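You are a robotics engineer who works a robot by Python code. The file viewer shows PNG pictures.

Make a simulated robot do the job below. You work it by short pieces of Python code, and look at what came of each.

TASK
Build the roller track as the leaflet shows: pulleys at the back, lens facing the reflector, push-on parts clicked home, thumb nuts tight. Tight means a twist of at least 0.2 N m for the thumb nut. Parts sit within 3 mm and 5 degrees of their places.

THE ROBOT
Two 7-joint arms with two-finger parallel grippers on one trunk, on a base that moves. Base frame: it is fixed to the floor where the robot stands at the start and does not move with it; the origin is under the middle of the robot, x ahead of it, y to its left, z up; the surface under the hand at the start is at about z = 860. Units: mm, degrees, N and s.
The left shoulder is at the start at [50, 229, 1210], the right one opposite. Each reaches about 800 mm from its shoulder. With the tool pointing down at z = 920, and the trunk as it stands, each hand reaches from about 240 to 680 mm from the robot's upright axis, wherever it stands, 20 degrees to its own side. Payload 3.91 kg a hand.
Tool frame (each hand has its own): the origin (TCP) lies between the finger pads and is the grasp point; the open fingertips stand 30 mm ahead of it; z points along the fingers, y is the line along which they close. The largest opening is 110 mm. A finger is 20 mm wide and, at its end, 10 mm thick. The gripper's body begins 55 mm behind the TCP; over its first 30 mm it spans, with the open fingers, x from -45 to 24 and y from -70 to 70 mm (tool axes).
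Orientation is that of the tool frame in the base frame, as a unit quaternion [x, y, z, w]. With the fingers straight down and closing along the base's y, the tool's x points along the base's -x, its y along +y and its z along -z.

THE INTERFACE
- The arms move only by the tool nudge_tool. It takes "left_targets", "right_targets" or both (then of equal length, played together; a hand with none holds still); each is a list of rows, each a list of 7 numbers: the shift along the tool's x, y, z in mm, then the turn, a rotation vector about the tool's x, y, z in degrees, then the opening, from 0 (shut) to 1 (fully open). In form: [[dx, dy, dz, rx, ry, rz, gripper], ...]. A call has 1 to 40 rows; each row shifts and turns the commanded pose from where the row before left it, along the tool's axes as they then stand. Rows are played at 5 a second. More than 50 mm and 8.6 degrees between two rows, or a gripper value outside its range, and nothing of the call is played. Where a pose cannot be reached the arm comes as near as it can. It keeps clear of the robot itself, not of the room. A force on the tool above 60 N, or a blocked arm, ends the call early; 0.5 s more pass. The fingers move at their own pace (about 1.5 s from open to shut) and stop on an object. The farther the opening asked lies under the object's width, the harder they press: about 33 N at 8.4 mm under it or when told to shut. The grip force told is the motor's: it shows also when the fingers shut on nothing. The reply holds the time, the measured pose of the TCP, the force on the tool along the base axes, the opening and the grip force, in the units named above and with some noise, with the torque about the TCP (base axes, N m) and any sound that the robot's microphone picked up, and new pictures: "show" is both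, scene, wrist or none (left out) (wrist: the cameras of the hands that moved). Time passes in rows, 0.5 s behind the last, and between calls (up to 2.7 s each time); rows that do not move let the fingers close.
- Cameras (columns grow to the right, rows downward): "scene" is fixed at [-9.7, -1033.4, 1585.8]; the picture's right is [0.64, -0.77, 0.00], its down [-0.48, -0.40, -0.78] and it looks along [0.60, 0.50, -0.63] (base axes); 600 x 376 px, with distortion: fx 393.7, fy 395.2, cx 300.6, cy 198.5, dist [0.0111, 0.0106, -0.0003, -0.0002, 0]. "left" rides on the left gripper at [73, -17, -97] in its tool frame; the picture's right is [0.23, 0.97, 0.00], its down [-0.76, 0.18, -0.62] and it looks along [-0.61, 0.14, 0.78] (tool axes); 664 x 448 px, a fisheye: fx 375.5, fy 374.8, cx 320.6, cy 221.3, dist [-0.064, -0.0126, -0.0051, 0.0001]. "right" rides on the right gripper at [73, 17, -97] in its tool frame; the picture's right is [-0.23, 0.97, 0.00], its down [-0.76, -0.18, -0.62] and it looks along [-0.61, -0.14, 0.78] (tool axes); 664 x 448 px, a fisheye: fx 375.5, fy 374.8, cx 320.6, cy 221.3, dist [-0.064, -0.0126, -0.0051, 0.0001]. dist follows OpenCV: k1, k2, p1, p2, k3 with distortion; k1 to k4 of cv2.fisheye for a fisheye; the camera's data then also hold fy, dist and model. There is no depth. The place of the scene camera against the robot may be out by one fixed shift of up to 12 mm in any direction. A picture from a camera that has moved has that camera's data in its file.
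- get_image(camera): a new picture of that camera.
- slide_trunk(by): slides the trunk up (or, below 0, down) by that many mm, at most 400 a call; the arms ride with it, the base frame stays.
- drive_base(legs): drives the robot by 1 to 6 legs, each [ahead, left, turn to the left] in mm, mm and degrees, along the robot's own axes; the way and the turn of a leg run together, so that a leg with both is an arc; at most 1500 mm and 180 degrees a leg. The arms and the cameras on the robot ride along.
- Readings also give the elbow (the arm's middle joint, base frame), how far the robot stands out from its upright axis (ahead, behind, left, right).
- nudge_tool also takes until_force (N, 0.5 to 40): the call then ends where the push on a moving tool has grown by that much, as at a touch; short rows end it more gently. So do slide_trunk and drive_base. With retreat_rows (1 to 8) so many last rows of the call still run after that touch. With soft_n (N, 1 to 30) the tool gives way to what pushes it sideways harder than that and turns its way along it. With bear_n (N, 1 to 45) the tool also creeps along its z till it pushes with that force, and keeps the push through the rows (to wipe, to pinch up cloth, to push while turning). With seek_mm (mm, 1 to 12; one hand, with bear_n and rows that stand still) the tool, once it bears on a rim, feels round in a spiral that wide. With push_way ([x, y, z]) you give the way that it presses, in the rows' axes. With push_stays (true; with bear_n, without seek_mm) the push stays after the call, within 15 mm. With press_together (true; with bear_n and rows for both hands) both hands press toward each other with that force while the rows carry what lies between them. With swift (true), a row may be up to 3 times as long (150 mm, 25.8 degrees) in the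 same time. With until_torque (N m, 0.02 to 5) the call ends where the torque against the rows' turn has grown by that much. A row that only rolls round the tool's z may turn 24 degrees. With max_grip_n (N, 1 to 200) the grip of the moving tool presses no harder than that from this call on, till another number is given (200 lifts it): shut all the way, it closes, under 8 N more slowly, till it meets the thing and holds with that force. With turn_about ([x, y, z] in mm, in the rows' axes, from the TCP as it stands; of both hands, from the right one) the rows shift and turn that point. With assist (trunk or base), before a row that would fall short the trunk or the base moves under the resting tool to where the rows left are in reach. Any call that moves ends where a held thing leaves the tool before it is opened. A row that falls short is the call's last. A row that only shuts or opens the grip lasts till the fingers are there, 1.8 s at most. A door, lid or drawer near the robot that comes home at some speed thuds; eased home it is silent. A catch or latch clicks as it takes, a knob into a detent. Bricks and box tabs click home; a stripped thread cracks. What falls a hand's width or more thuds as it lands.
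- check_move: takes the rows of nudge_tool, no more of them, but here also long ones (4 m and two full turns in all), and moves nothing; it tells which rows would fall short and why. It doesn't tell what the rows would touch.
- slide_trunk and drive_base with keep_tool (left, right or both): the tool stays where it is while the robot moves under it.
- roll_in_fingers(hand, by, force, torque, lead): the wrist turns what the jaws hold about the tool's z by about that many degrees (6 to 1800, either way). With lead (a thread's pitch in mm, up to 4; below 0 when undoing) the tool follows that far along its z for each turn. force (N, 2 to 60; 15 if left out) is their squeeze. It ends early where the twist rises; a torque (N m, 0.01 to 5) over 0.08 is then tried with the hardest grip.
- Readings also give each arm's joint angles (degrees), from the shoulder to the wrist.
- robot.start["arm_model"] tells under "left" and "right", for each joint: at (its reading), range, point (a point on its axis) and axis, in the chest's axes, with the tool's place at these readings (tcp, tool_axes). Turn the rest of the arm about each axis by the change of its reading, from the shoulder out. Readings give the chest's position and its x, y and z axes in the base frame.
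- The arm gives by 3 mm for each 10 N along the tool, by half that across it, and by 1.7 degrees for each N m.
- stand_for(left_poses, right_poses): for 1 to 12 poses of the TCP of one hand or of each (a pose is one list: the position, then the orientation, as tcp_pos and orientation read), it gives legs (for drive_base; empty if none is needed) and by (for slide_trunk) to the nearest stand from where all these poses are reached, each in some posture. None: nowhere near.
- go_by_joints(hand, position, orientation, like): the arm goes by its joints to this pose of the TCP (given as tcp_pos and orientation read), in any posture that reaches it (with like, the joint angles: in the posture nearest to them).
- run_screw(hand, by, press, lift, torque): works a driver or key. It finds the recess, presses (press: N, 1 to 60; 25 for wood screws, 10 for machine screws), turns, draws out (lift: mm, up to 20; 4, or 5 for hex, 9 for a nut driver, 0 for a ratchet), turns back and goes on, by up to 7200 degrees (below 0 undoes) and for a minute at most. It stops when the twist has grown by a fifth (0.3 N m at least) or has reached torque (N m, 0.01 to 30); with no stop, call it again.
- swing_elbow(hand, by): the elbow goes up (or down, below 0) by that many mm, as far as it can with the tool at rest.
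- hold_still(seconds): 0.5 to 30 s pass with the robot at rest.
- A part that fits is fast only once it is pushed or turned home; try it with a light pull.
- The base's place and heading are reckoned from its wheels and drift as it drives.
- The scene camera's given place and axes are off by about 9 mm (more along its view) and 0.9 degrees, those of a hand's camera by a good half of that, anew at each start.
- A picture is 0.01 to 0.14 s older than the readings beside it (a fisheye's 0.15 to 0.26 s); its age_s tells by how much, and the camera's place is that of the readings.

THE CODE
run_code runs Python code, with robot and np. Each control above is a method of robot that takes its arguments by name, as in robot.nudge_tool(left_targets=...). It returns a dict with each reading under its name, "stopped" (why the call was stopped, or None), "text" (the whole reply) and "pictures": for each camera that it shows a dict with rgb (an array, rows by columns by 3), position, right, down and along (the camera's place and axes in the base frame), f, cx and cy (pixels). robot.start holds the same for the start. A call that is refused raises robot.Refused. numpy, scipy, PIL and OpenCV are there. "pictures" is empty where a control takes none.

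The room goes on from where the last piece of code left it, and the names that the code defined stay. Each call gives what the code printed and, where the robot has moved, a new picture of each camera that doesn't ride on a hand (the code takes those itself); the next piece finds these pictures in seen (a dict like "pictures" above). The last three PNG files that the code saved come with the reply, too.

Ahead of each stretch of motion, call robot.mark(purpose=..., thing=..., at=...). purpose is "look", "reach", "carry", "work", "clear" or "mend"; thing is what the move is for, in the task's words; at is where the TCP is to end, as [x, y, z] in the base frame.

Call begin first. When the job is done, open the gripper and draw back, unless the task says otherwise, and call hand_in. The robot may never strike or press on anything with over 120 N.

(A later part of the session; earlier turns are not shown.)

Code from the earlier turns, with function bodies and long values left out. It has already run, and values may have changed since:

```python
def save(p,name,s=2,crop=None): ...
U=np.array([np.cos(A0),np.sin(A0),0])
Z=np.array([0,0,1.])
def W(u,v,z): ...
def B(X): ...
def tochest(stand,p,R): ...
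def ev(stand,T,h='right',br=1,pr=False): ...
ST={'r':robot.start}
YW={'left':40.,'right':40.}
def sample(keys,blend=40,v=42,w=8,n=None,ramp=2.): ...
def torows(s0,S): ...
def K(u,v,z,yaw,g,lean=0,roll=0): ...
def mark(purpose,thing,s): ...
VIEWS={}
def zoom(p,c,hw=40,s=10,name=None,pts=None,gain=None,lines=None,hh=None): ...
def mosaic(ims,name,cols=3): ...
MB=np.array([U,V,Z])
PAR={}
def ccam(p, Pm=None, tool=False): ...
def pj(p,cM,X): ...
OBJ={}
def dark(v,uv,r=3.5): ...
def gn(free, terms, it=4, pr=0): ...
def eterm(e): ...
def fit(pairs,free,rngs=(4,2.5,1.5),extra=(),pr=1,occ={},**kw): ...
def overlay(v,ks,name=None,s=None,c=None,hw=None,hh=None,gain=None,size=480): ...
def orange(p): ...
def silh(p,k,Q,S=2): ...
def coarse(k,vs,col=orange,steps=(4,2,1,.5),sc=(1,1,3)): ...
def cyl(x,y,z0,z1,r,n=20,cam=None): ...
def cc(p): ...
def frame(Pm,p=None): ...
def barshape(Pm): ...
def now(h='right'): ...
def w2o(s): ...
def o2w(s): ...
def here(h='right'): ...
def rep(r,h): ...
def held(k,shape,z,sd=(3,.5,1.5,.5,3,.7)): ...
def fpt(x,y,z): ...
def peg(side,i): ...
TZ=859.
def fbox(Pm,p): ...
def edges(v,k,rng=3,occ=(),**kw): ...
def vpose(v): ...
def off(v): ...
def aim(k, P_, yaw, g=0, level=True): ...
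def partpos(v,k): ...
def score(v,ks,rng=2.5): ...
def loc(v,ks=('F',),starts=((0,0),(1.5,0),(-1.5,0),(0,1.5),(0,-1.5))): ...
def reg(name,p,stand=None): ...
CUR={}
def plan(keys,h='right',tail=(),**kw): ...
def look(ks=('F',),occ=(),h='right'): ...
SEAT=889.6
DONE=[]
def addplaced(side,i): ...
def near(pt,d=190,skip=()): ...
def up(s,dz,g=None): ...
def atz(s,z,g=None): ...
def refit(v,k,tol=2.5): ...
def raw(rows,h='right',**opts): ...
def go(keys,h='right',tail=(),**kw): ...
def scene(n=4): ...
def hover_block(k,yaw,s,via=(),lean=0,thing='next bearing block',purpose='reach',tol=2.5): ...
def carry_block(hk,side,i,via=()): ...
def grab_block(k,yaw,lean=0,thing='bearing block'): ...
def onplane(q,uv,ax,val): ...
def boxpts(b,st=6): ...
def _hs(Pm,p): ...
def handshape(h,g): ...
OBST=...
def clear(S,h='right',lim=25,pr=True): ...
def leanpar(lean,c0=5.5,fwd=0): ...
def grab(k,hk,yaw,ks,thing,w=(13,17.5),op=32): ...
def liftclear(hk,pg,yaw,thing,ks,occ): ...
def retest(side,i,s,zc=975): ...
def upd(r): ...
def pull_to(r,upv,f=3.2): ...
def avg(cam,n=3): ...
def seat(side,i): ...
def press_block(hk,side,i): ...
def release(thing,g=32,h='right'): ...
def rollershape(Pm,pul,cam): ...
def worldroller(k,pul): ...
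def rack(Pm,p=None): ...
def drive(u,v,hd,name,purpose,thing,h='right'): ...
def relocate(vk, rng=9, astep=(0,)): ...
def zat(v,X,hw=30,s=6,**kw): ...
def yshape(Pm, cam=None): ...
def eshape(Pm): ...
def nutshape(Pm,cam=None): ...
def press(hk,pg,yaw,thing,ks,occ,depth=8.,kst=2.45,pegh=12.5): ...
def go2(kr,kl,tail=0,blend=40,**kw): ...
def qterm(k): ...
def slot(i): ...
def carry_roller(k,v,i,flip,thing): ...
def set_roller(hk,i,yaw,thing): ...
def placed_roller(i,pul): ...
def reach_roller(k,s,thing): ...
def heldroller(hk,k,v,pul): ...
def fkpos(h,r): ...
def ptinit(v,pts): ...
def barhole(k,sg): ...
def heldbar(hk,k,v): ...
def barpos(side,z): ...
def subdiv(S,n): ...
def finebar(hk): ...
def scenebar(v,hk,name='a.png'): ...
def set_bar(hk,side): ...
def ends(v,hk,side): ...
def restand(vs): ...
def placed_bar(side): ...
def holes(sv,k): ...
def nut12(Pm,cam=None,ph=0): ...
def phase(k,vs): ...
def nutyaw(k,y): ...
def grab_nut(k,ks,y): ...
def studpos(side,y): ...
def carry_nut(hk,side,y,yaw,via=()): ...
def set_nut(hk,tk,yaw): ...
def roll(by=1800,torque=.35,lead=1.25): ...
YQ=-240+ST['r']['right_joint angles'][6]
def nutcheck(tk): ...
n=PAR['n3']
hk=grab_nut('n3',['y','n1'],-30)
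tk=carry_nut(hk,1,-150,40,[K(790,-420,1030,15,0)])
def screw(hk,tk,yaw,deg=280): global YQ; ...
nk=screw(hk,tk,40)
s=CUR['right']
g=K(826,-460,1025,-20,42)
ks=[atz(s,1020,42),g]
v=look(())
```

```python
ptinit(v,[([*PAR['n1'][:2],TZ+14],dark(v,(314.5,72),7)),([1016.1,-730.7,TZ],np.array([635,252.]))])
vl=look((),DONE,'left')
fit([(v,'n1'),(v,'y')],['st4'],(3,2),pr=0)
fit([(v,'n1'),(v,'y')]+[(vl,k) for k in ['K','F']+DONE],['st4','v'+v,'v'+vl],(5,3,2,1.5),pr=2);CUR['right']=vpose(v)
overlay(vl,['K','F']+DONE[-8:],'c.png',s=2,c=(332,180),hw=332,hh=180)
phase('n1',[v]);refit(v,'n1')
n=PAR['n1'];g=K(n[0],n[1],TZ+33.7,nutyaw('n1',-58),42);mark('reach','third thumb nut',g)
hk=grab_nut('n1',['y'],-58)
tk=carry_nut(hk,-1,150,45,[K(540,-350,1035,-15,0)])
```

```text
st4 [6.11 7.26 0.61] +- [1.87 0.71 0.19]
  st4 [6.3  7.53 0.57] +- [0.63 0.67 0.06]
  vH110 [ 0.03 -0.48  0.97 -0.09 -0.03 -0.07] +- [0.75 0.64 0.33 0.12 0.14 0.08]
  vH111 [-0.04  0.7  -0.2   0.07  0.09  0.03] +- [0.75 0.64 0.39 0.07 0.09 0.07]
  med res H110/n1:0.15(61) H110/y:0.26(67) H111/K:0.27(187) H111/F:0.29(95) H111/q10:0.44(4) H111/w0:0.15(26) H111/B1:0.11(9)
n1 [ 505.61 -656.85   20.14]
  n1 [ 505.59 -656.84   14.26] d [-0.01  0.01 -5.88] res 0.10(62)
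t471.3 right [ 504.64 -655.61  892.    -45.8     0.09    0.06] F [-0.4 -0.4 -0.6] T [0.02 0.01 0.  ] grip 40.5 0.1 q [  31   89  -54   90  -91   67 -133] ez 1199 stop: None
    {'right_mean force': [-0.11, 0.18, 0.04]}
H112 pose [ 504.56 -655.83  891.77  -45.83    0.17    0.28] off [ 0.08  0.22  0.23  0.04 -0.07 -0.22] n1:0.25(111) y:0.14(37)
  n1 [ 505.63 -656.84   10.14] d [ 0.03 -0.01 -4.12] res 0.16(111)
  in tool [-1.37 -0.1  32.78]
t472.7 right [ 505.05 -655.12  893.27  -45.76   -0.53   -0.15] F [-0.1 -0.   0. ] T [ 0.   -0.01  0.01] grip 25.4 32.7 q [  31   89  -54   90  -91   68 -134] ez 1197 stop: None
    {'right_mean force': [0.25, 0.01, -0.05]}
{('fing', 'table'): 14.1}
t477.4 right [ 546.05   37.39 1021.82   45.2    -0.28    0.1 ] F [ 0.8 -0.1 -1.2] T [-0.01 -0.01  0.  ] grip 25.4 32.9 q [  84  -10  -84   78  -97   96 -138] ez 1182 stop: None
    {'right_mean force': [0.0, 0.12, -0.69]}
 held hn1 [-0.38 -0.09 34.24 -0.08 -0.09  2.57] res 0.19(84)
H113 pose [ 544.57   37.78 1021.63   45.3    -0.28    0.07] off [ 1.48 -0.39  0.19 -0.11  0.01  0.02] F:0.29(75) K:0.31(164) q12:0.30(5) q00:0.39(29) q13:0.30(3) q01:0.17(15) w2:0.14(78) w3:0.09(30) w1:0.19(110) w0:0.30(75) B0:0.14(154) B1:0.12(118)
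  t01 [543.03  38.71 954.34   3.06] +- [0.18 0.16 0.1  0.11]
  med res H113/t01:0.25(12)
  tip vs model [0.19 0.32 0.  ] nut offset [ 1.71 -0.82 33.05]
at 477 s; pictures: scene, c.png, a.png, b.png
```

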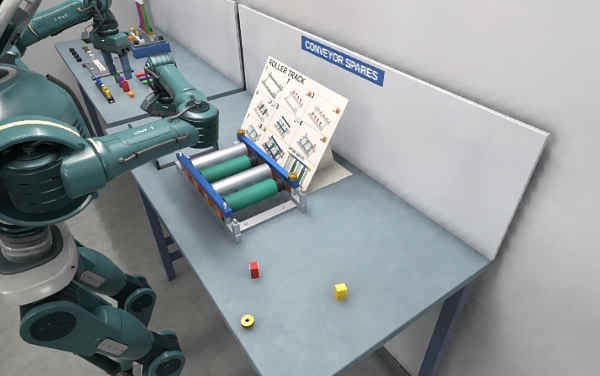

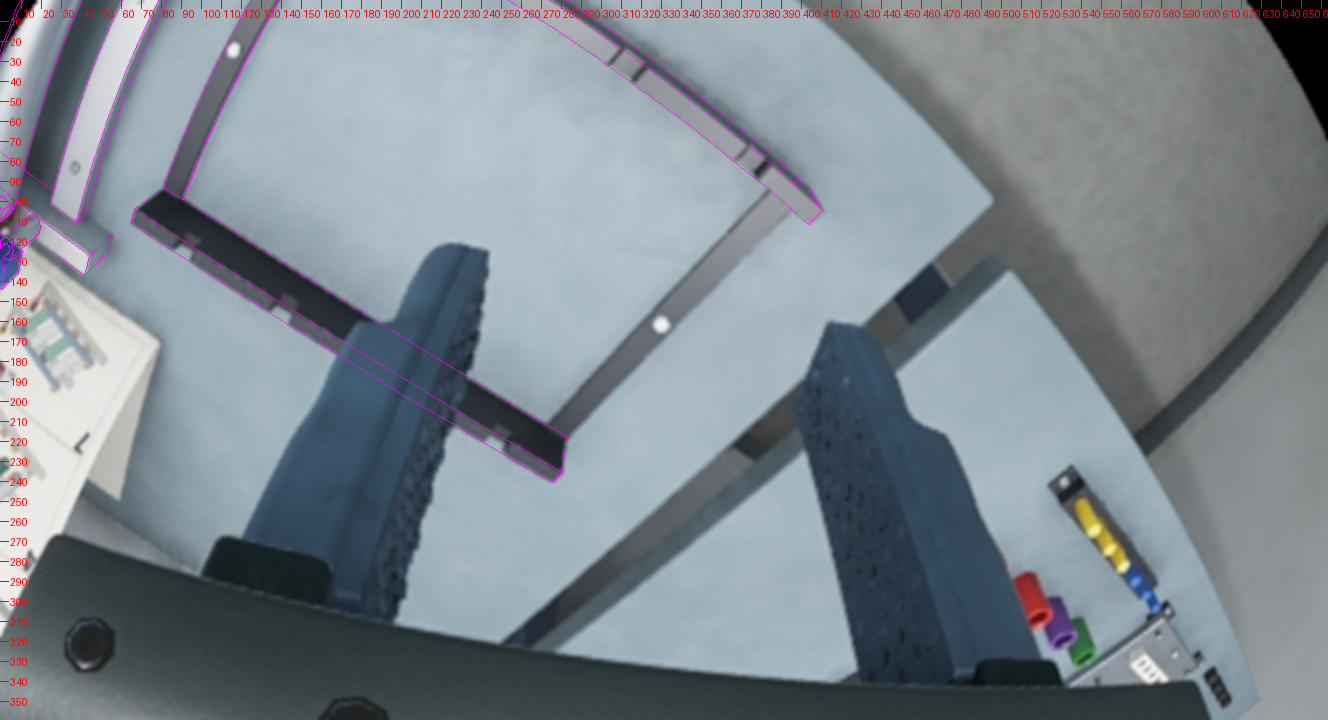

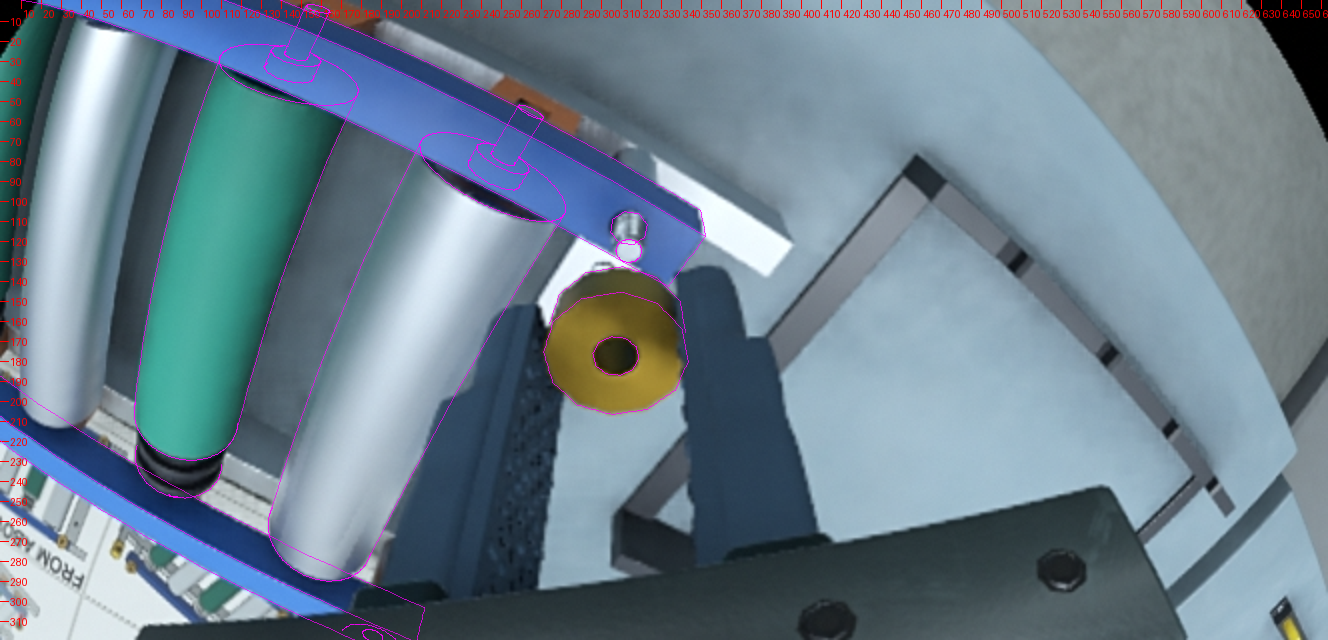

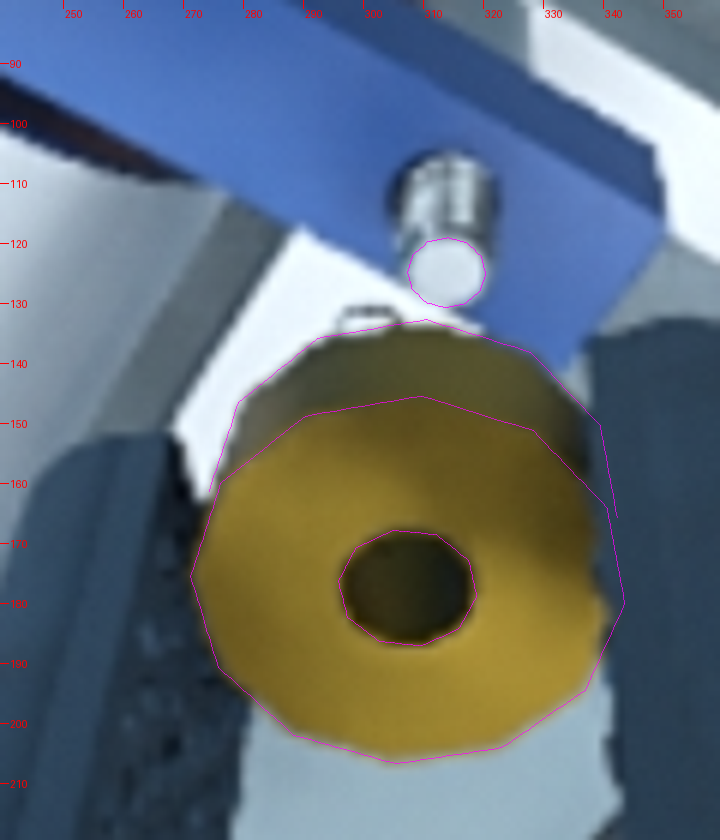

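```python
nk=screw(hk,tk,45)
```

```text
t478.9 right [542.63  37.35 992.59  44.98  -0.24   0.03] F [-0.   0.8 -0.8] T [-0.02  0.    0.  ] grip 25.4 33.1 q [  82  -10  -87   79  -99   93 -137] ez 1170 stop: None
    {'right_mean force': [0.52, -0.34, -0.43]}
 held hn1 [-0.2  -0.02 34.06 -0.11  0.07  3.46] res 0.19(83)
H114 pose [541.45  37.74 992.37  45.13  -0.24   0.16] off [ 1.18 -0.4   0.22 -0.15 -0.   -0.13] F:0.16(51) q11:1.73(1) q12:0.24(4) q00:0.32(39) q01:0.27(40) w2:0.16(41) w1:0.22(115) w0:0.32(55) B0:0.12(134) B1:0.14(75)
  offset [-1.6  -0.87  3.97]
t481.0 right [543.57  38.86 982.29  44.55   0.17   0.09] F [-0.5 -1.   0.6] T [-0.08  0.04  0.  ] grip 25.4 33.4 q [  81  -10  -88   79 -100   92 -137] ez 1165 stop: None
 held hn1 [-0.15 -0.02 34.09 -0.04  0.12  2.76] res 0.20(84)
H115 pose [542.81  38.86 981.73  44.67   0.01   0.21] off [ 0.77 -0.    0.56 -0.11  0.16 -0.12] F:0.19(57) q11:0.69(1) q12:0.17(5) q00:0.39(42) q01:0.26(39) w2:0.13(37) w1:0.23(117) w0:0.28(50) B0:0.14(128) B1:0.11(64)
  offset [-0.19  0.33 -6.7 ]
t484.9 right [543.68  39.23 979.71 124.54  -0.15   0.01] F [-1.3 -3.   1.8] T [ 0.05 -0.03  0.04] grip 25.4 32.7 q [  67  -12  -73   78 -118  105  138] ez 1101 stop: None
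    {'right_mean force': [-0.66, -1.29, 3.55]}
 held hn1 [-0.15 -0.02 34.02  0.04  0.16  2.24] res 0.23(88)
H116 pose [ 542.69   38.94  979.56 -235.32   -0.22    0.04] off [ 0.99  0.28  0.16 -0.14  0.07 -0.03] F:0.30(108) q00:0.16(7) w0:0.24(76) B0:0.43(48) B1:0.20(2)
  after start [-0.35  0.25 -8.81]
t543.1 right [543.97  38.44 974.46 -40.79  -0.71   0.14] F [-0.1 -0.7  0.2] T [-0.01 -0.03 -0.01] grip 39.9 0.2 q [ 87 -10 -96  78 -91  83 -52] ez 1193 stop: the twist at the wrist rose to the torque asked for
    {'right_mean force': [-0.04, 0.07, 0.09], 'fingers rolled': 1179.0, 'strokes': 10}
total turn 1459.0
H117 pose [542.64  38.96 973.56 -40.7   -0.68   0.06] off [ 1.27 -0.52  0.91 -0.04 -0.03  0.07] F:0.20(135) q00:0.20(17) w1:0.21(10) w0:0.18(24) B0:0.24(57)
N01 [542.98  38.63 941.5   -8.22] bar top 940.7
at 544 s; pictures: scene, a.png
```

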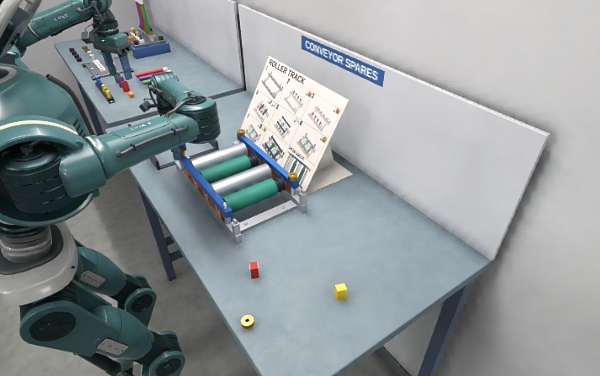

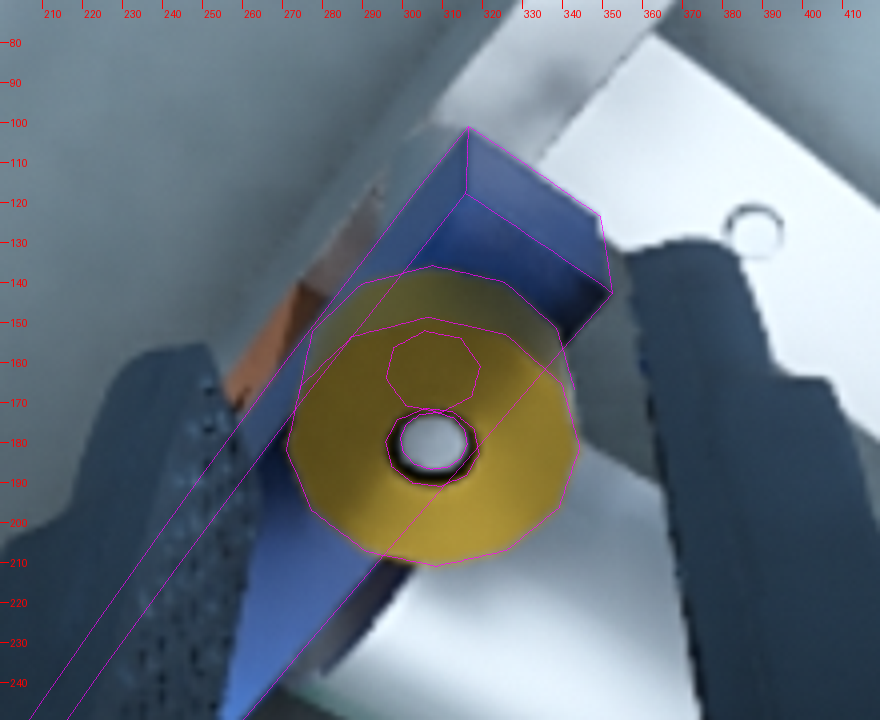

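```python
DONE.append(nk)
s=CUR['right'];n=PAR['n0'];g=K(n[0],n[1],TZ+33.7,nutyaw('n0',-35),42);mark('reach','fourth thumb nut',g)
ks=[atz(s,1018,42),K(520,-330,1018,-42,42),atz(g,990),up(g,45)];clear(sample([s]+ks+[g],blend=25))
go(ks,tail=[42,42],blend=[20,60,40]);v=look(['n0','y','e']);phase('n0',[v]);refit(v,'n0')
hk=grab_nut('n0',['y','e'],-35)
tk=carry_nut(hk,-1,-150,25,[K(490,-400,1030,0,0)])
```

```text
{('fing', 'stud-1150'): 11.2, ('fing', 'table'): 3.7}
t547.9 right [ 440.09 -541.78  936.41  -43.43    0.02    0.07] F [ 0.1 -0.7  0.4] T [0.02 0.01 0.  ] grip 39.9 0.0 q [  85  101 -103  124  -99   74 -113] ez 1211 stop: None
    {'right_mean force': [-0.38, -0.06, -0.35]}
H118 pose [ 439.25 -541.74  937.28  -43.58    0.      0.23] off [ 0.83 -0.04 -0.87  0.15  0.02 -0.16] n0:0.21(84) e:0.18(125)
n0 [ 440.42 -542.76   11.38]
  n0 [ 440.42 -542.76   11.9 ] d [-0.   -0.01  0.52] res 0.14(84)
t549.4 right [ 440.67 -544.61  893.17  -47.81   -0.1    -0.32] F [-0.3 -0.2 -1.3] T [ 0.01 -0.01  0.01] grip 39.9 0.1 q [  80   97 -108  120 -103   66 -107] ez 1210 stop: None
    {'right_mean force': [0.49, -0.05, -0.33]}
H119 pose [ 439.97 -544.27  892.15  -48.01   -0.09   -0.12] off [ 0.7  -0.35  1.02  0.2  -0.01 -0.21] n0:0.20(115) e:0.25(147)
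  n0 [ 440.44 -542.77   11.79] d [ 0.03 -0.   -0.1 ] res 0.21(114)
  in tool [ 0.75  1.42 33.14]
t550.6 right [ 442.36 -542.08  893.03  -47.81    0.03   -0.32] F [-0.2 -0.1 -0.2] T [-0.   -0.02 -0.01] grip 25.6 32.8 q [  80   97 -108  120 -103   66 -107] ez 1209 stop: None
    {'right_mean force': [0.1, 0.04, 0.09]}
{('fing', 'table'): 13.7}
t554.0 right [ 543.21 -262.16 1021.     25.03    0.06    0.28] F [-0.4  1.5 -0.4] T [ 0.02 -0.04  0.  ] grip 25.6 33.2 q [  92   47  -92  120  -89   88 -132] ez 1221 stop: None
    {'right_mean force': [0.44, 0.01, -0.32]}
 held hn0 [ 0.28 -0.03 33.8  -0.09 -0.18  0.41] res 0.19(92)
H120 pose [ 542.12 -262.12 1021.43   25.17   -0.12    0.32] off [ 1.1  -0.04 -0.43 -0.15  0.18 -0.04] F:0.35(192) K:0.20(39) q00:0.26(30) q01:0.19(28) q02:0.20(33) q03:0.34(37) w2:0.22(37) w3:0.18(33) w1:0.23(34) w0:0.76(13) B0:0.19(255) N01:0.27(3)
  t00 [ 541.61 -261.38  954.34    3.1 ] +- [0.21 0.16 0.1  0.12]
  med res H120/t00:0.20(10)
  tip vs model [0.39 0.22 0.  ] nut offset [ 0.12 -0.74 33.29]
at 554 s; pictures: scene, a.png, b.png
```

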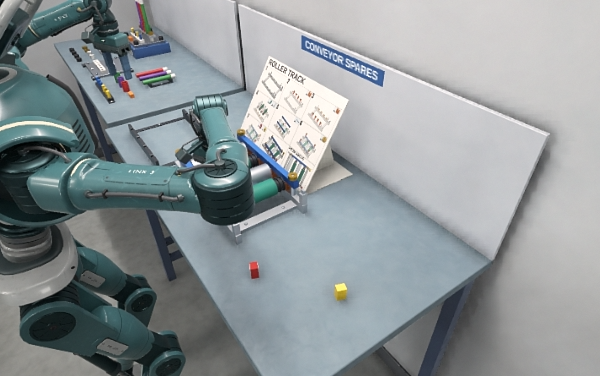

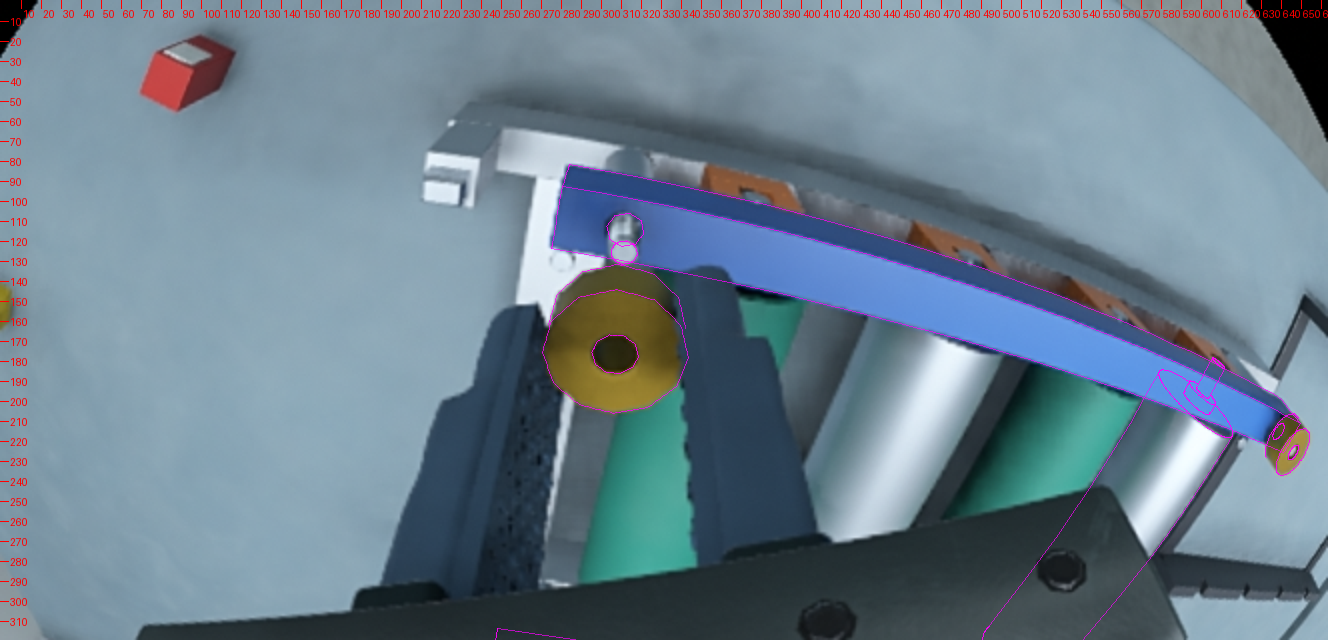

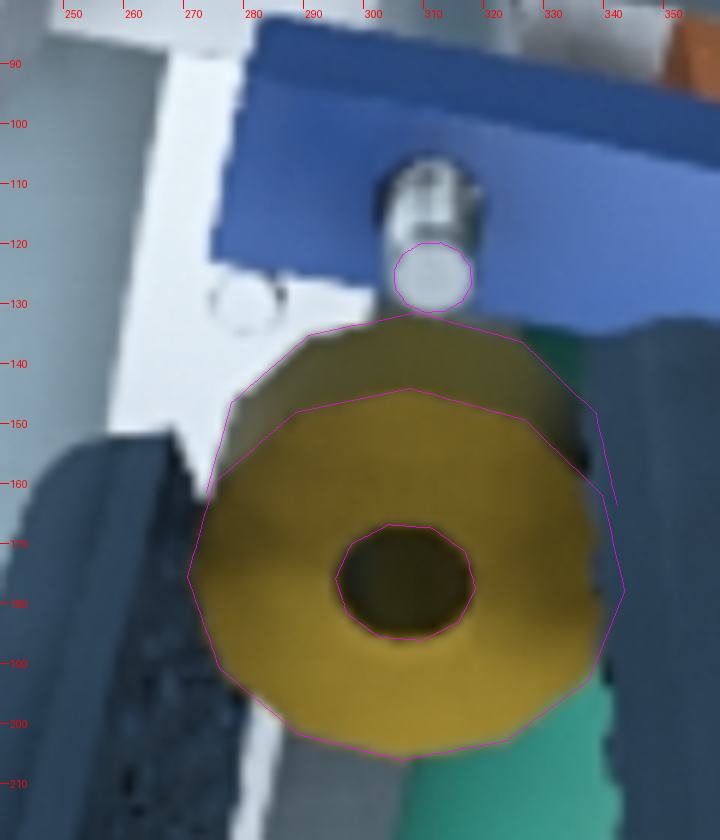

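```python
import inspect
print(hk,tk,DONE,CUR)
nk=screw(hk,tk,25); DONE.append(nk)
```

```text
hn0 t00 ['q11', 'q12', 'q00', 'q13', 'q10', 'q01', 'q02', 'q03', 'w2', 'w3', 'w1', 'w0', 'B0', 'B1', 'N11', 'N10', 'N01'] {'right': array([ 542.12, -262.12, 1021.43,   25.17,   -0.12,    0.32,    0.  ])}
t555.5 right [ 541.79 -260.15  992.58   25.02    0.26   -0.16] F [ 0.6 -0.6 -0.8] T [-0.04 -0.    0.01] grip 25.6 32.8 q [  90   46  -96  120  -94   85 -131] ez 1209 stop: None
    {'right_mean force': [-0.22, -0.17, -0.44]}
 held hn0 [ 0.51 -0.03 33.55 -0.05  0.06  0.1 ] res 0.19(93)
H121 pose [ 541.61 -260.57  992.06   25.05    0.1    -0.2 ] off [ 0.18  0.42  0.53 -0.03  0.16  0.05] F:0.31(193) q00:0.22(30) q01:0.15(34) q02:0.23(40) q03:0.25(44) w2:0.34(30) w3:0.28(28) w1:0.27(18) w0:0.23(1) B0:0.21(191)
  offset [-0.35  0.49  4.16]
t557.6 right [ 541.07 -260.5   981.51   25.09    0.2    -0.18] F [-1.6 -0.5  0.7] T [ 0.01  0.02 -0.02] grip 25.6 33.1 q [  88   46  -97  120  -95   84 -131] ez 1203 stop: None
 held hn0 [ 0.6  -0.01 33.42 -0.02  0.11  0.3 ] res 0.22(93)
H122 pose [ 541.87 -261.5   981.82   25.09    0.1    -0.11] off [-0.8   1.   -0.31  0.01  0.1  -0.06] F:0.34(207) q00:0.22(28) q01:0.15(37) q02:0.20(42) q03:0.24(47) w2:0.38(28) w3:0.24(27) w1:0.21(11) w0:0.27(1) B0:0.26(171)
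  offset [-0.2  -0.42 -5.95]
t561.3 right [ 541.09 -260.5   979.17  104.88   -0.15    0.15] F [-0.8 -0.1  2.1] T [0.06 0.14 0.03] grip 25.6 33.0 q [  74   46  -81  120 -100   94  148] ez 1155 stop: None
    {'right_mean force': [-1.27, 0.14, 2.71]}
 held hn0 [ 0.52  0.01 33.43  0.13 -0.25 -0.29] res 0.22(93)
H123 pose [ 541.19 -260.94  979.52 -254.43   -0.15    0.27] off [-0.1   0.44 -0.35 -0.69  0.   -0.12] F:0.25(284) q11:0.13(3) q12:0.19(9) q13:0.16(9) w2:0.25(66) w3:0.23(86) w1:0.42(2) B0:0.38(60) B1:0.11(81)
  after start [-0.42 -0.18 -8.26]
t620.9 right [ 541.7  -261.22  975.2   -55.      1.14   -0.11] F [-0.9 -0.   0.7] T [ 0.03 -0.02 -0.01] grip 40.5 0.0 q [  68   45  -74  120 -104   98  -53] ez 1131 stop: the twist at the wrist rose to the torque asked for
    {'right_mean force': [0.15, 0.08, -0.36], 'fingers rolled': 1172.0, 'strokes': 10}
total turn 1452.0
H124 pose [ 541.22 -261.44  975.26  -54.87    1.2    -0.13] off [ 0.5   0.21 -0.06 -0.11 -0.06  0.  ] F:0.42(129) q03:0.20(22) w2:0.10(49) w3:0.18(129) B0:0.42(49) B1:0.24(29)
N00 [ 541.4  -261.92  941.61    6.3 ] bar top 940.7
at 621 s; pictures: scene, a.png
```

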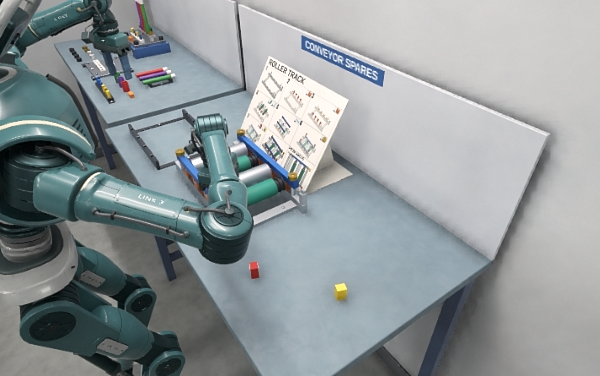

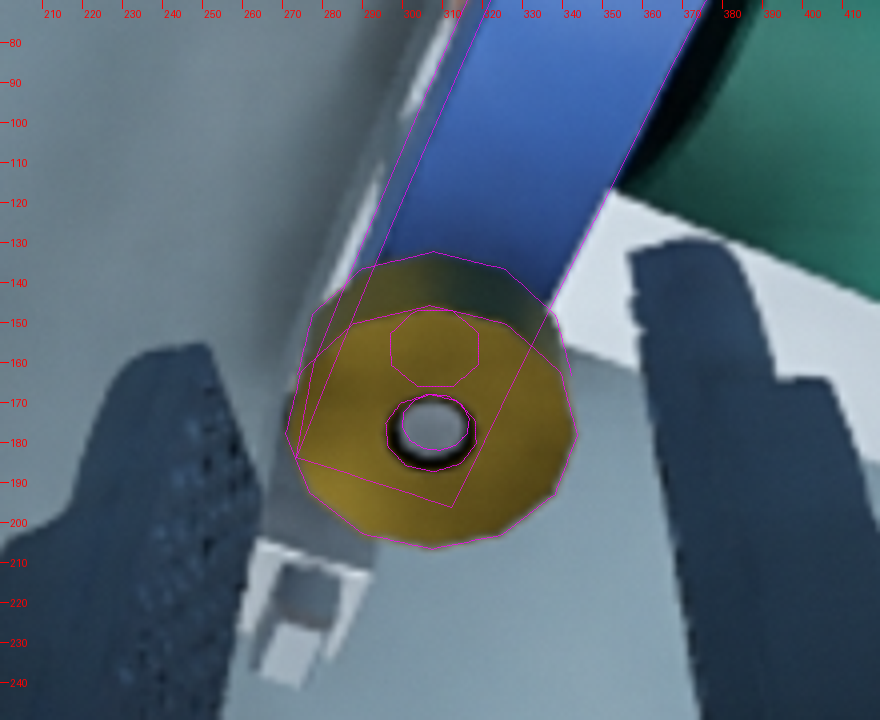

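```python
print(list(OBST.keys()))
def vis(X):
    out=[]
    for v,p in VIEWS.items():
        if p['h']=='scene' or 'v'+v not in PAR: continue
        cM=ccam(p);uv=pj(p,cM,np.array([X],float))[0]
        d=np.linalg.norm(cM[0]-X)
        if 20<uv[0]<644 and 15<uv[1]<260: out.append((round(float(d)),v,uv.round().tolist()))
    return sorted(out)
print(vis(np.r_[PAR['e'][:2],TZ+20])[:12])
print(vis(np.r_[PAR['y'][:2],TZ+20])[:12])
print(vis(fpt(104,-200,70))[:12])
print(vis(fpt(-104,-200,70))[:12])
```

```text
['leaflet', 'wall', 'table', 'stud-1-150', 'stud-1150', 'post-1', 'stud1-150', 'stud1150', 'post1']
[(143, 'H51', [525.0, 125.0]), (164, 'H119', [616.0, 81.0]), (164, 'H44', [29.0, 61.0]), (187, 'H49', [478.0, 84.0]), (201, 'H118', [562.0, 71.0]), (202, 'H43', [94.0, 22.0]), (264, 'H122', [62.0, 50.0]), (273, 'H121', [70.0, 46.0]), (278, 'H47', [428.0, 38.0]), (295, 'H120', [91.0, 36.0]), (379, 'H70', [104.0, 131.0]), (525, 'R0', [169.0, 144.0])]
[(208, 'H112', [597.0, 235.0]), (219, 'H39', [240.0, 201.0]), (274, 'H71', [192.0, 229.0]), (289, 'H110', [518.0, 68.0]), (295, 'H3', [105.0, 256.0]), (339, 'H49', [610.0, 255.0]), (345, 'R3', [132.0, 230.0]), (395, 'H47', [566.0, 184.0]), (429, 'H109', [626.0, 252.0]), (432, 'R2', [146.0, 106.0]), (664, 'R0', [99.0, 214.0])]
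[(145, 'H23', [45.0, 80.0]), (152, 'H108', [345.0, 36.0]), (168, 'H107', [208.0, 95.0]), (171, 'H109', [421.0, 155.0]), (177, 'H106', [212.0, 85.0]), (187, 'H22', [124.0, 100.0]), (207, 'H105', [231.0, 74.0]), (305, 'H70', [371.0, 210.0]), (427, 'R1', [280.0, 136.0])]
[(152, 'H123', [314.0, 30.0]), (173, 'H122', [202.0, 120.0]), (182, 'H121', [206.0, 112.0]), (190, 'H124', [273.0, 225.0]), (208, 'H120', [223.0, 92.0]), (270, 'H70', [156.0, 52.0]), (271, 'H108', [631.0, 183.0]), (458, 'R0', [250.0, 175.0]), (668, 'H50', [644.0, 200.0]), (669, 'H48', [643.0, 201.0])]
at 621 s; pictures: none, as the robot has not moved
```

```python
E=np.r_[PAR['e'][:2],TZ+18];Y=np.r_[PAR['y'][:2],TZ+18]
mosaic([zat(v,E,55,4) for v in ['H51','H119','H44','H49','H122','H47']],'a.png')
mosaic([zat(v,Y,44,5) for v in ['H112','H39','H71','H110','H3','H49']],'b.png')
mosaic([zat(v,fpt(104,-200,66),44,5) for v in ['H109','H107','H22']]+[zat(v,fpt(-104,-200,66),44,5) for v in ['H123','H122','H124']],'c.png')
```

```text
at 621 s; pictures: a.png, b.png, c.png
```

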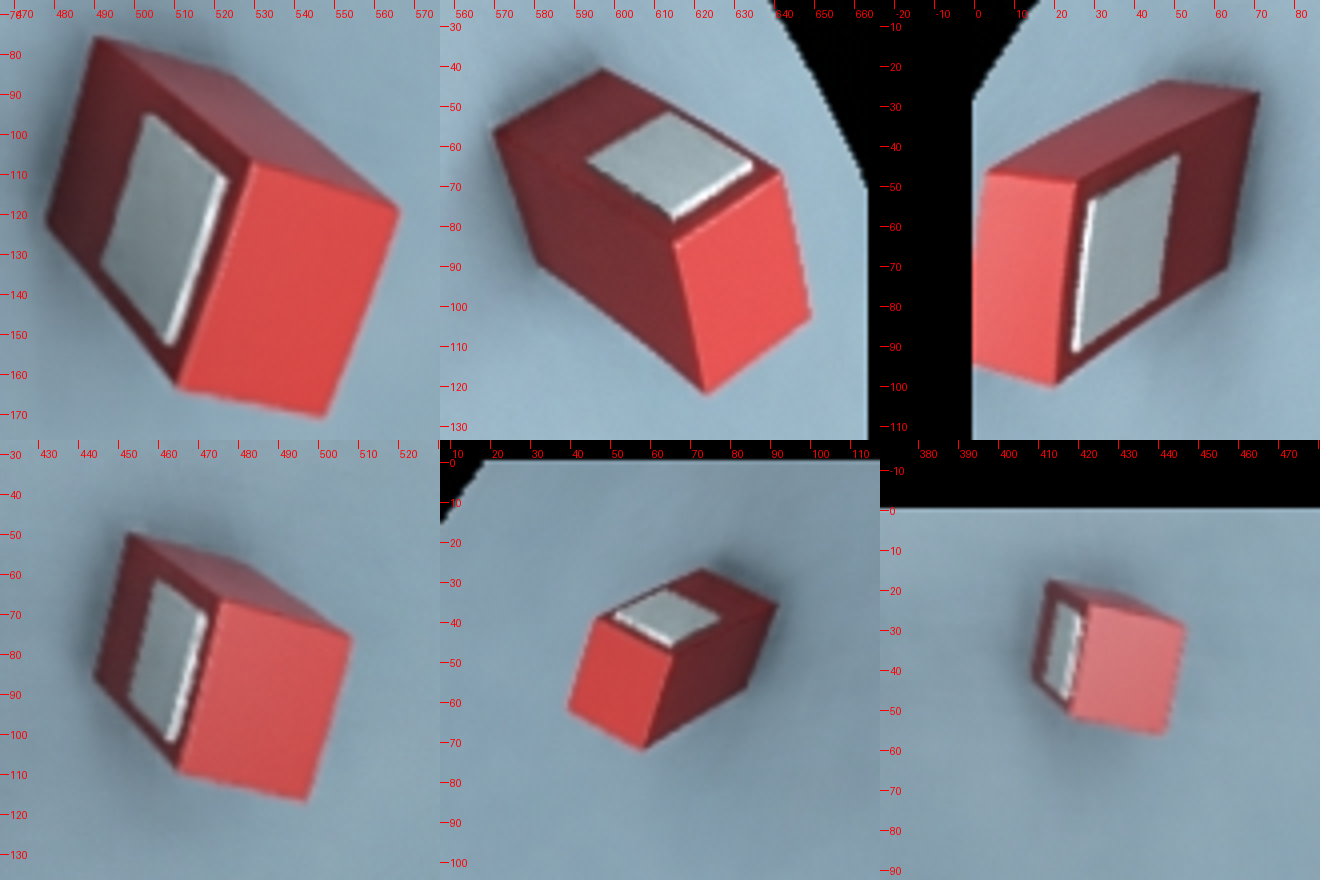

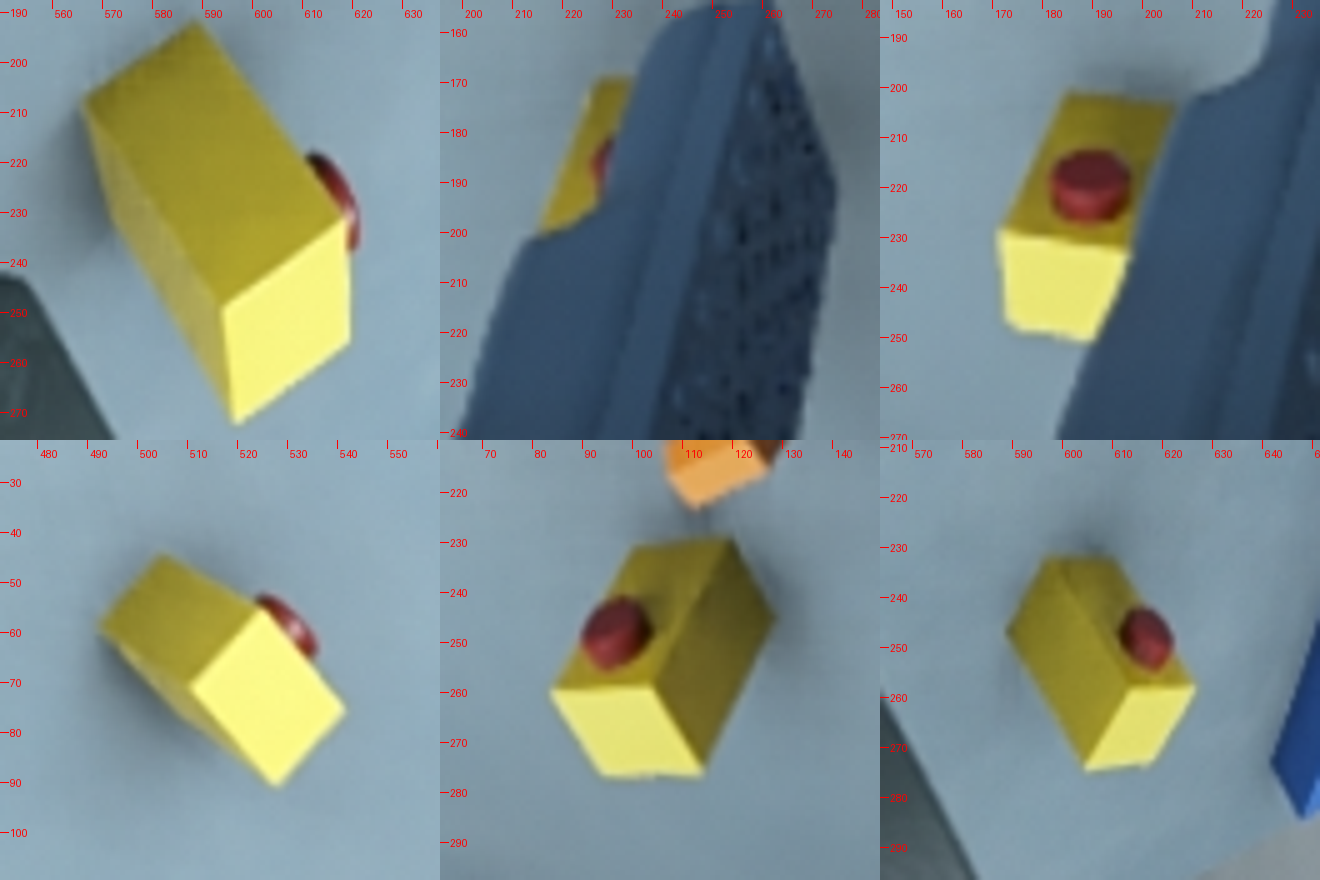

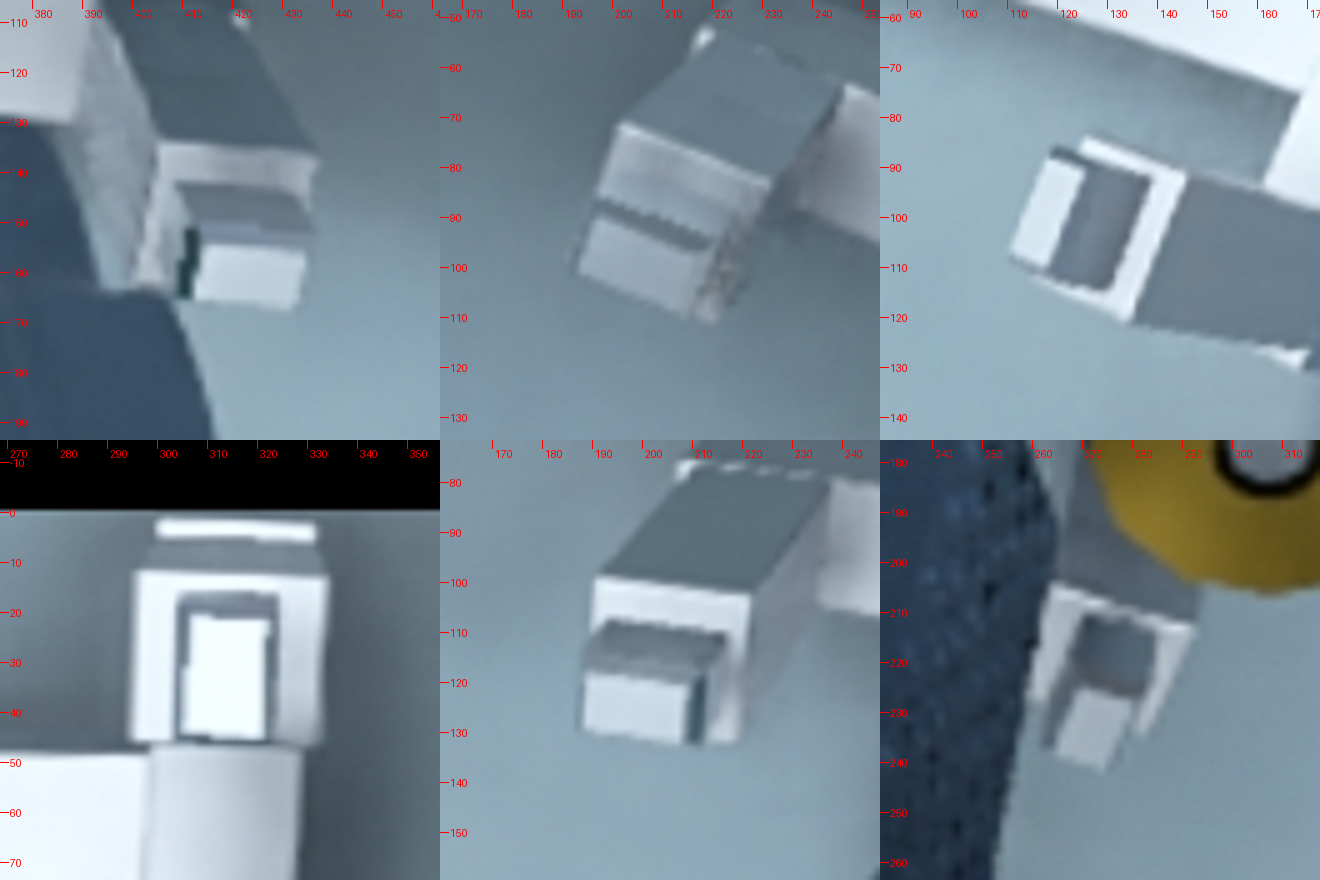

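```python
print(PAR['rdim'],PAR['B0'],PAR['B1'],PAR['ndim'],PAR['fing'])
for k in ['B0','B1','N00','N10']:
    V=OBJ[k](PAR,VIEWS['H124'])[0];print(k,V.min(0),V.max(0))
print(fpt(-104,-200,65.15),fpt(104,-200,65.15),SEAT,TZ)
save(VIEWS['H122']['rgb'],'a.png') if 0 else zoom(VIEWS['H122'],(332,224),332,2,'a.png',hh=224)
```

```text
[167.7   17.82  19.55 149.84   4.58] [ 541.93 -111.61  921.14  -90.3 ] [ 750.54 -112.77  920.54  -90.49] [13.14 13.97  4.21  3.11] [ 9.66 29.99  0.64]
B0 [ 532.13 -279.35  921.14] [551.72  56.14 940.69]
B1 [ 740.21 -280.53  920.54] [760.88  55.   940.09]
N00 [ 527.95 -275.37  944.72] [ 554.85 -248.47  955.59]
N10 [ 735.87 -276.1   944.22] [ 762.88 -249.09  955.08]
[ 540.95 -311.6   923.99] [ 748.95 -312.73  923.99] 889.6 859.0
at 621 s; pictures: a.png
```

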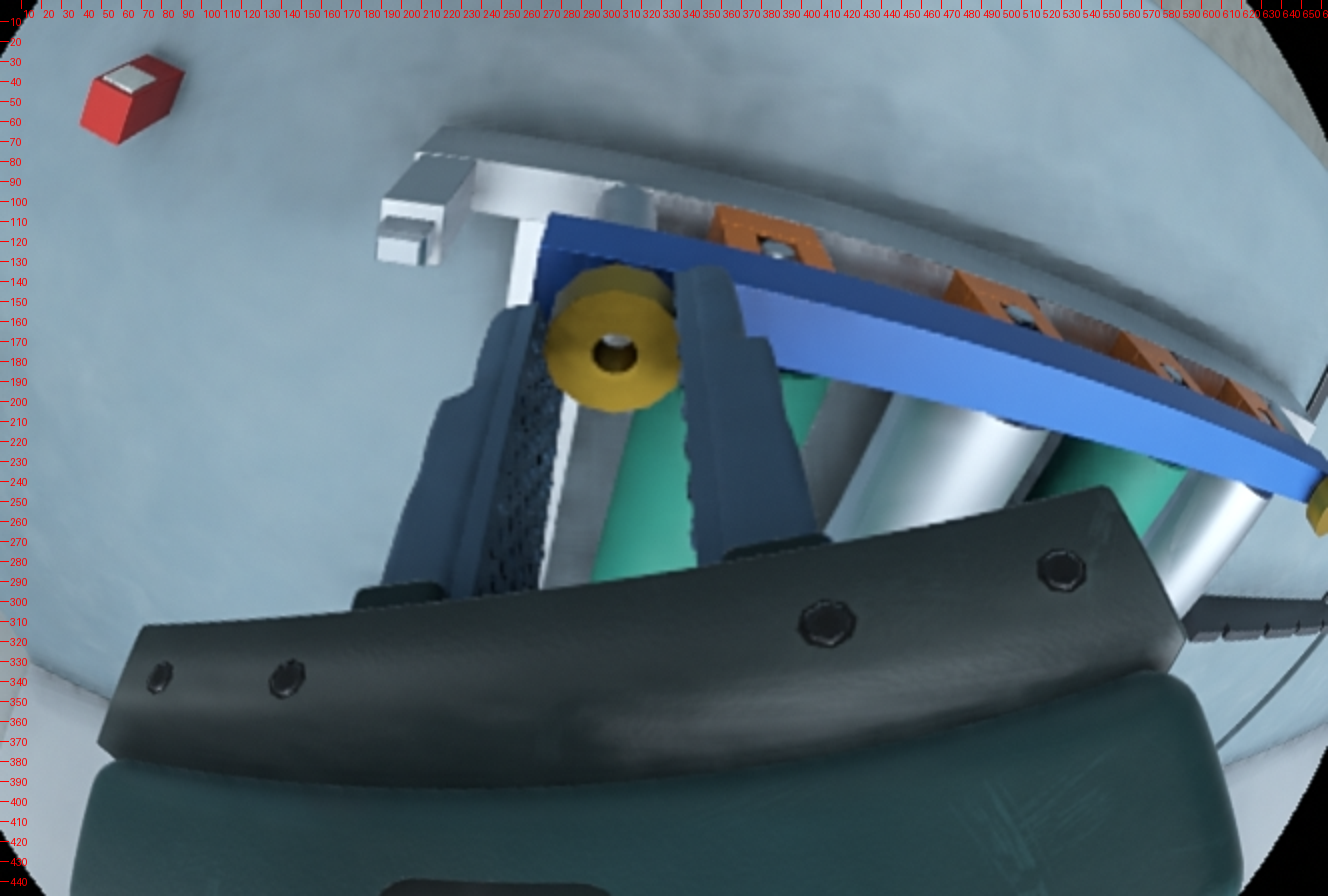

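```python
for k in ['B0','B1','N00','N10','N01','N11','w0','w1','w2','w3']:
    OBST[k]=OBJ[k](PAR,VIEWS['H124'])[0]
held('he',eshape,37)
def yshape2(Pm):
    S=yshape(Pm);return S[0]*[-1,-1,1],S[1],S[2]
held('hy',yshape2,37)
PF=fpt(-104,-200,65.4);PB=fpt(104,-200,65.4);YF=PAR['F'][2]
s=CUR['right']
ge=aim('he',np.r_[PAR['e'][:2],TZ],PAR['e'][2],38);te=aim('he',PF,YF,30)
gy=aim('hy',np.r_[PAR['y'][:2],TZ],PAR['y'][2]-180,38);ty=aim('hy',PB,YF,30)
print(ge,te,gy,ty,sep='\n')
clear([te,up(te,-3),up(te,20)]);clear([ty,up(ty,-3),up(ty,20),up(ty,60)])
ks=[atz(s,1008),atz(ge,1000),ge,atz(ge,1000),up(te,45),up(te,-8),up(te,55),atz(gy,1000),gy,atz(gy,1000),up(ty,45),up(ty,-8)]
s0=s.copy();S=[]
for a,b in zip([s0]+ks[:-1],ks):
    n=3 if abs(a[3]-b[3])>20 else 1
    S+=[a+(b-a)*(i+1)/n for i in range(n)]
rows=torows(s0,S);print(len(rows),robot.check_move(right_targets=rows)['text'])
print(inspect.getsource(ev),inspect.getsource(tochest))
print(ST['r']['text'])
```

```text
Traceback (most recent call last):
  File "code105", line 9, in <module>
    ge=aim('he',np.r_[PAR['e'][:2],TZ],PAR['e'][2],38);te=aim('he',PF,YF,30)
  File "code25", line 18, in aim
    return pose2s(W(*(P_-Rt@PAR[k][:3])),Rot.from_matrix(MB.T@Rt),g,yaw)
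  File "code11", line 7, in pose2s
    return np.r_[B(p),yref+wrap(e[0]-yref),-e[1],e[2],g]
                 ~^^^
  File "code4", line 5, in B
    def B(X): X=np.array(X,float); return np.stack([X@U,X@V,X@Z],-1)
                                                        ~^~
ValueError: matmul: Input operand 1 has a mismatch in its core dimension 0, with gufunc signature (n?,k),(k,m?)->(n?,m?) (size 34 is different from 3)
at 621 s; pictures: none, as the robot has not moved
```

```python
V=np.cross(Z,U);print(U,V,Z,MB)
import types,dis
def gl(c):
    o={i.argval for i in dis.get_instructions(c) if i.opname=='LOAD_GLOBAL'}
    for k in c.co_consts:
        if isinstance(k,types.CodeType): o|=gl(k)
    return o
for n_,f_ in list(globals().items()):
    if isinstance(f_,types.FunctionType) and f_.__globals__ is globals():
        u_=gl(f_.__code__)&{'E','Y','S','PF','PB','YF','vis','f','k','s','ks','rows','s0','ge','te','gy','ty','a','b','n'}
        if u_: print(n_,u_)
print(B(W(100,200,300)),here('right'),CUR['right'])
s=CUR['right']
ge=aim('he',np.r_[PAR['e'][:2],TZ],PAR['e'][2],38);te=aim('he',PF,YF,30)
gy=aim('hy',np.r_[PAR['y'][:2],TZ],PAR['y'][2]-180,38);ty=aim('hy',PB,YF,30)
print(ge,te,gy,ty,sep='\n')
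clear([te,up(te,-3),up(te,20)]);clear([ty,up(ty,-3),up(ty,20),up(ty,60)])
def longcheck(ks):
    s0=CUR['right'].copy();S=[]
    for a,b in zip([s0]+ks[:-1],ks):
        n=3 if abs(a[3]-b[3])>20 else 1
        S+=[a+(b-a)*(i+1)/n for i in range(n)]
    rows=torows(s0,S);print(len(rows),robot.check_move(right_targets=rows)['text'])
longcheck([atz(s,1008),atz(ge,1000),ge,atz(ge,1000),up(te,45),up(te,-8),up(te,55),atz(gy,1000),gy,atz(gy,1000),up(ty,45),up(ty,-8)])
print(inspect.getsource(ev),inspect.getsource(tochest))
print(ST['r']['text'])
```

```text
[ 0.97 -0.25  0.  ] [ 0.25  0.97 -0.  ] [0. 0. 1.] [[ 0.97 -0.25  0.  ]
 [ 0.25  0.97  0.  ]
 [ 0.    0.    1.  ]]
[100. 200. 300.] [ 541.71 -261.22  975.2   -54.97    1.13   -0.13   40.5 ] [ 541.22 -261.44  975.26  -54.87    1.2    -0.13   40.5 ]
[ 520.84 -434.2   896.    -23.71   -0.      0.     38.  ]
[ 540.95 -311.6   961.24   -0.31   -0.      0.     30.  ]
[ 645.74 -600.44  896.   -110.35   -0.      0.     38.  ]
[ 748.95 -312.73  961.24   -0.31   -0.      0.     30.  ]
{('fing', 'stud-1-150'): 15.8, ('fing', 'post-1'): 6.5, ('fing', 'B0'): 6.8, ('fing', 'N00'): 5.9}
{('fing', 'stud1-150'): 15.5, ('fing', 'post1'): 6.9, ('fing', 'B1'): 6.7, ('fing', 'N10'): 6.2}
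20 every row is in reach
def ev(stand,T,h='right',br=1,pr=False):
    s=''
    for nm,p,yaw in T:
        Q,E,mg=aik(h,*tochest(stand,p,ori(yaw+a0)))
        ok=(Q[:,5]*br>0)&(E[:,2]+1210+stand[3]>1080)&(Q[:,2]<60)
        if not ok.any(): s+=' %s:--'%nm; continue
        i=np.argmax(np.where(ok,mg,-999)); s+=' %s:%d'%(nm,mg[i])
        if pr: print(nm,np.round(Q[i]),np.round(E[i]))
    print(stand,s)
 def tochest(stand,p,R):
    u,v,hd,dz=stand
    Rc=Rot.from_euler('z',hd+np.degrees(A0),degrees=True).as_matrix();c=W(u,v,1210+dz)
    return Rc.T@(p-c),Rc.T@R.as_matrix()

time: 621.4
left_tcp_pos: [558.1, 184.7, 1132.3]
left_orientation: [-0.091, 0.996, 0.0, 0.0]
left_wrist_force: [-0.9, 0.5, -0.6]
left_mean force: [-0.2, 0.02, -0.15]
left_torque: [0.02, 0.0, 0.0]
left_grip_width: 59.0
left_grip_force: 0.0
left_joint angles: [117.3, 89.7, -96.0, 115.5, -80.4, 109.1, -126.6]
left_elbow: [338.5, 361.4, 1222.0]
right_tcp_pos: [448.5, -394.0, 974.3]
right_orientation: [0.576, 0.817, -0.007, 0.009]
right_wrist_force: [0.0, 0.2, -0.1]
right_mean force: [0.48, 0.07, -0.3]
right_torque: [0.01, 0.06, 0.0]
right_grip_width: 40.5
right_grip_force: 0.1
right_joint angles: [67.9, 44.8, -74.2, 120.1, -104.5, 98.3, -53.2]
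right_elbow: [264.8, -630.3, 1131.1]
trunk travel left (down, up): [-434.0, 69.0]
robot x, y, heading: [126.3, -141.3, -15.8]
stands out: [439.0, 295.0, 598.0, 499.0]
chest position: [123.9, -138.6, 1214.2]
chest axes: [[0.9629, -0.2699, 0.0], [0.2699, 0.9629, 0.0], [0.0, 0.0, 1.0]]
at 621 s; pictures: scene
```

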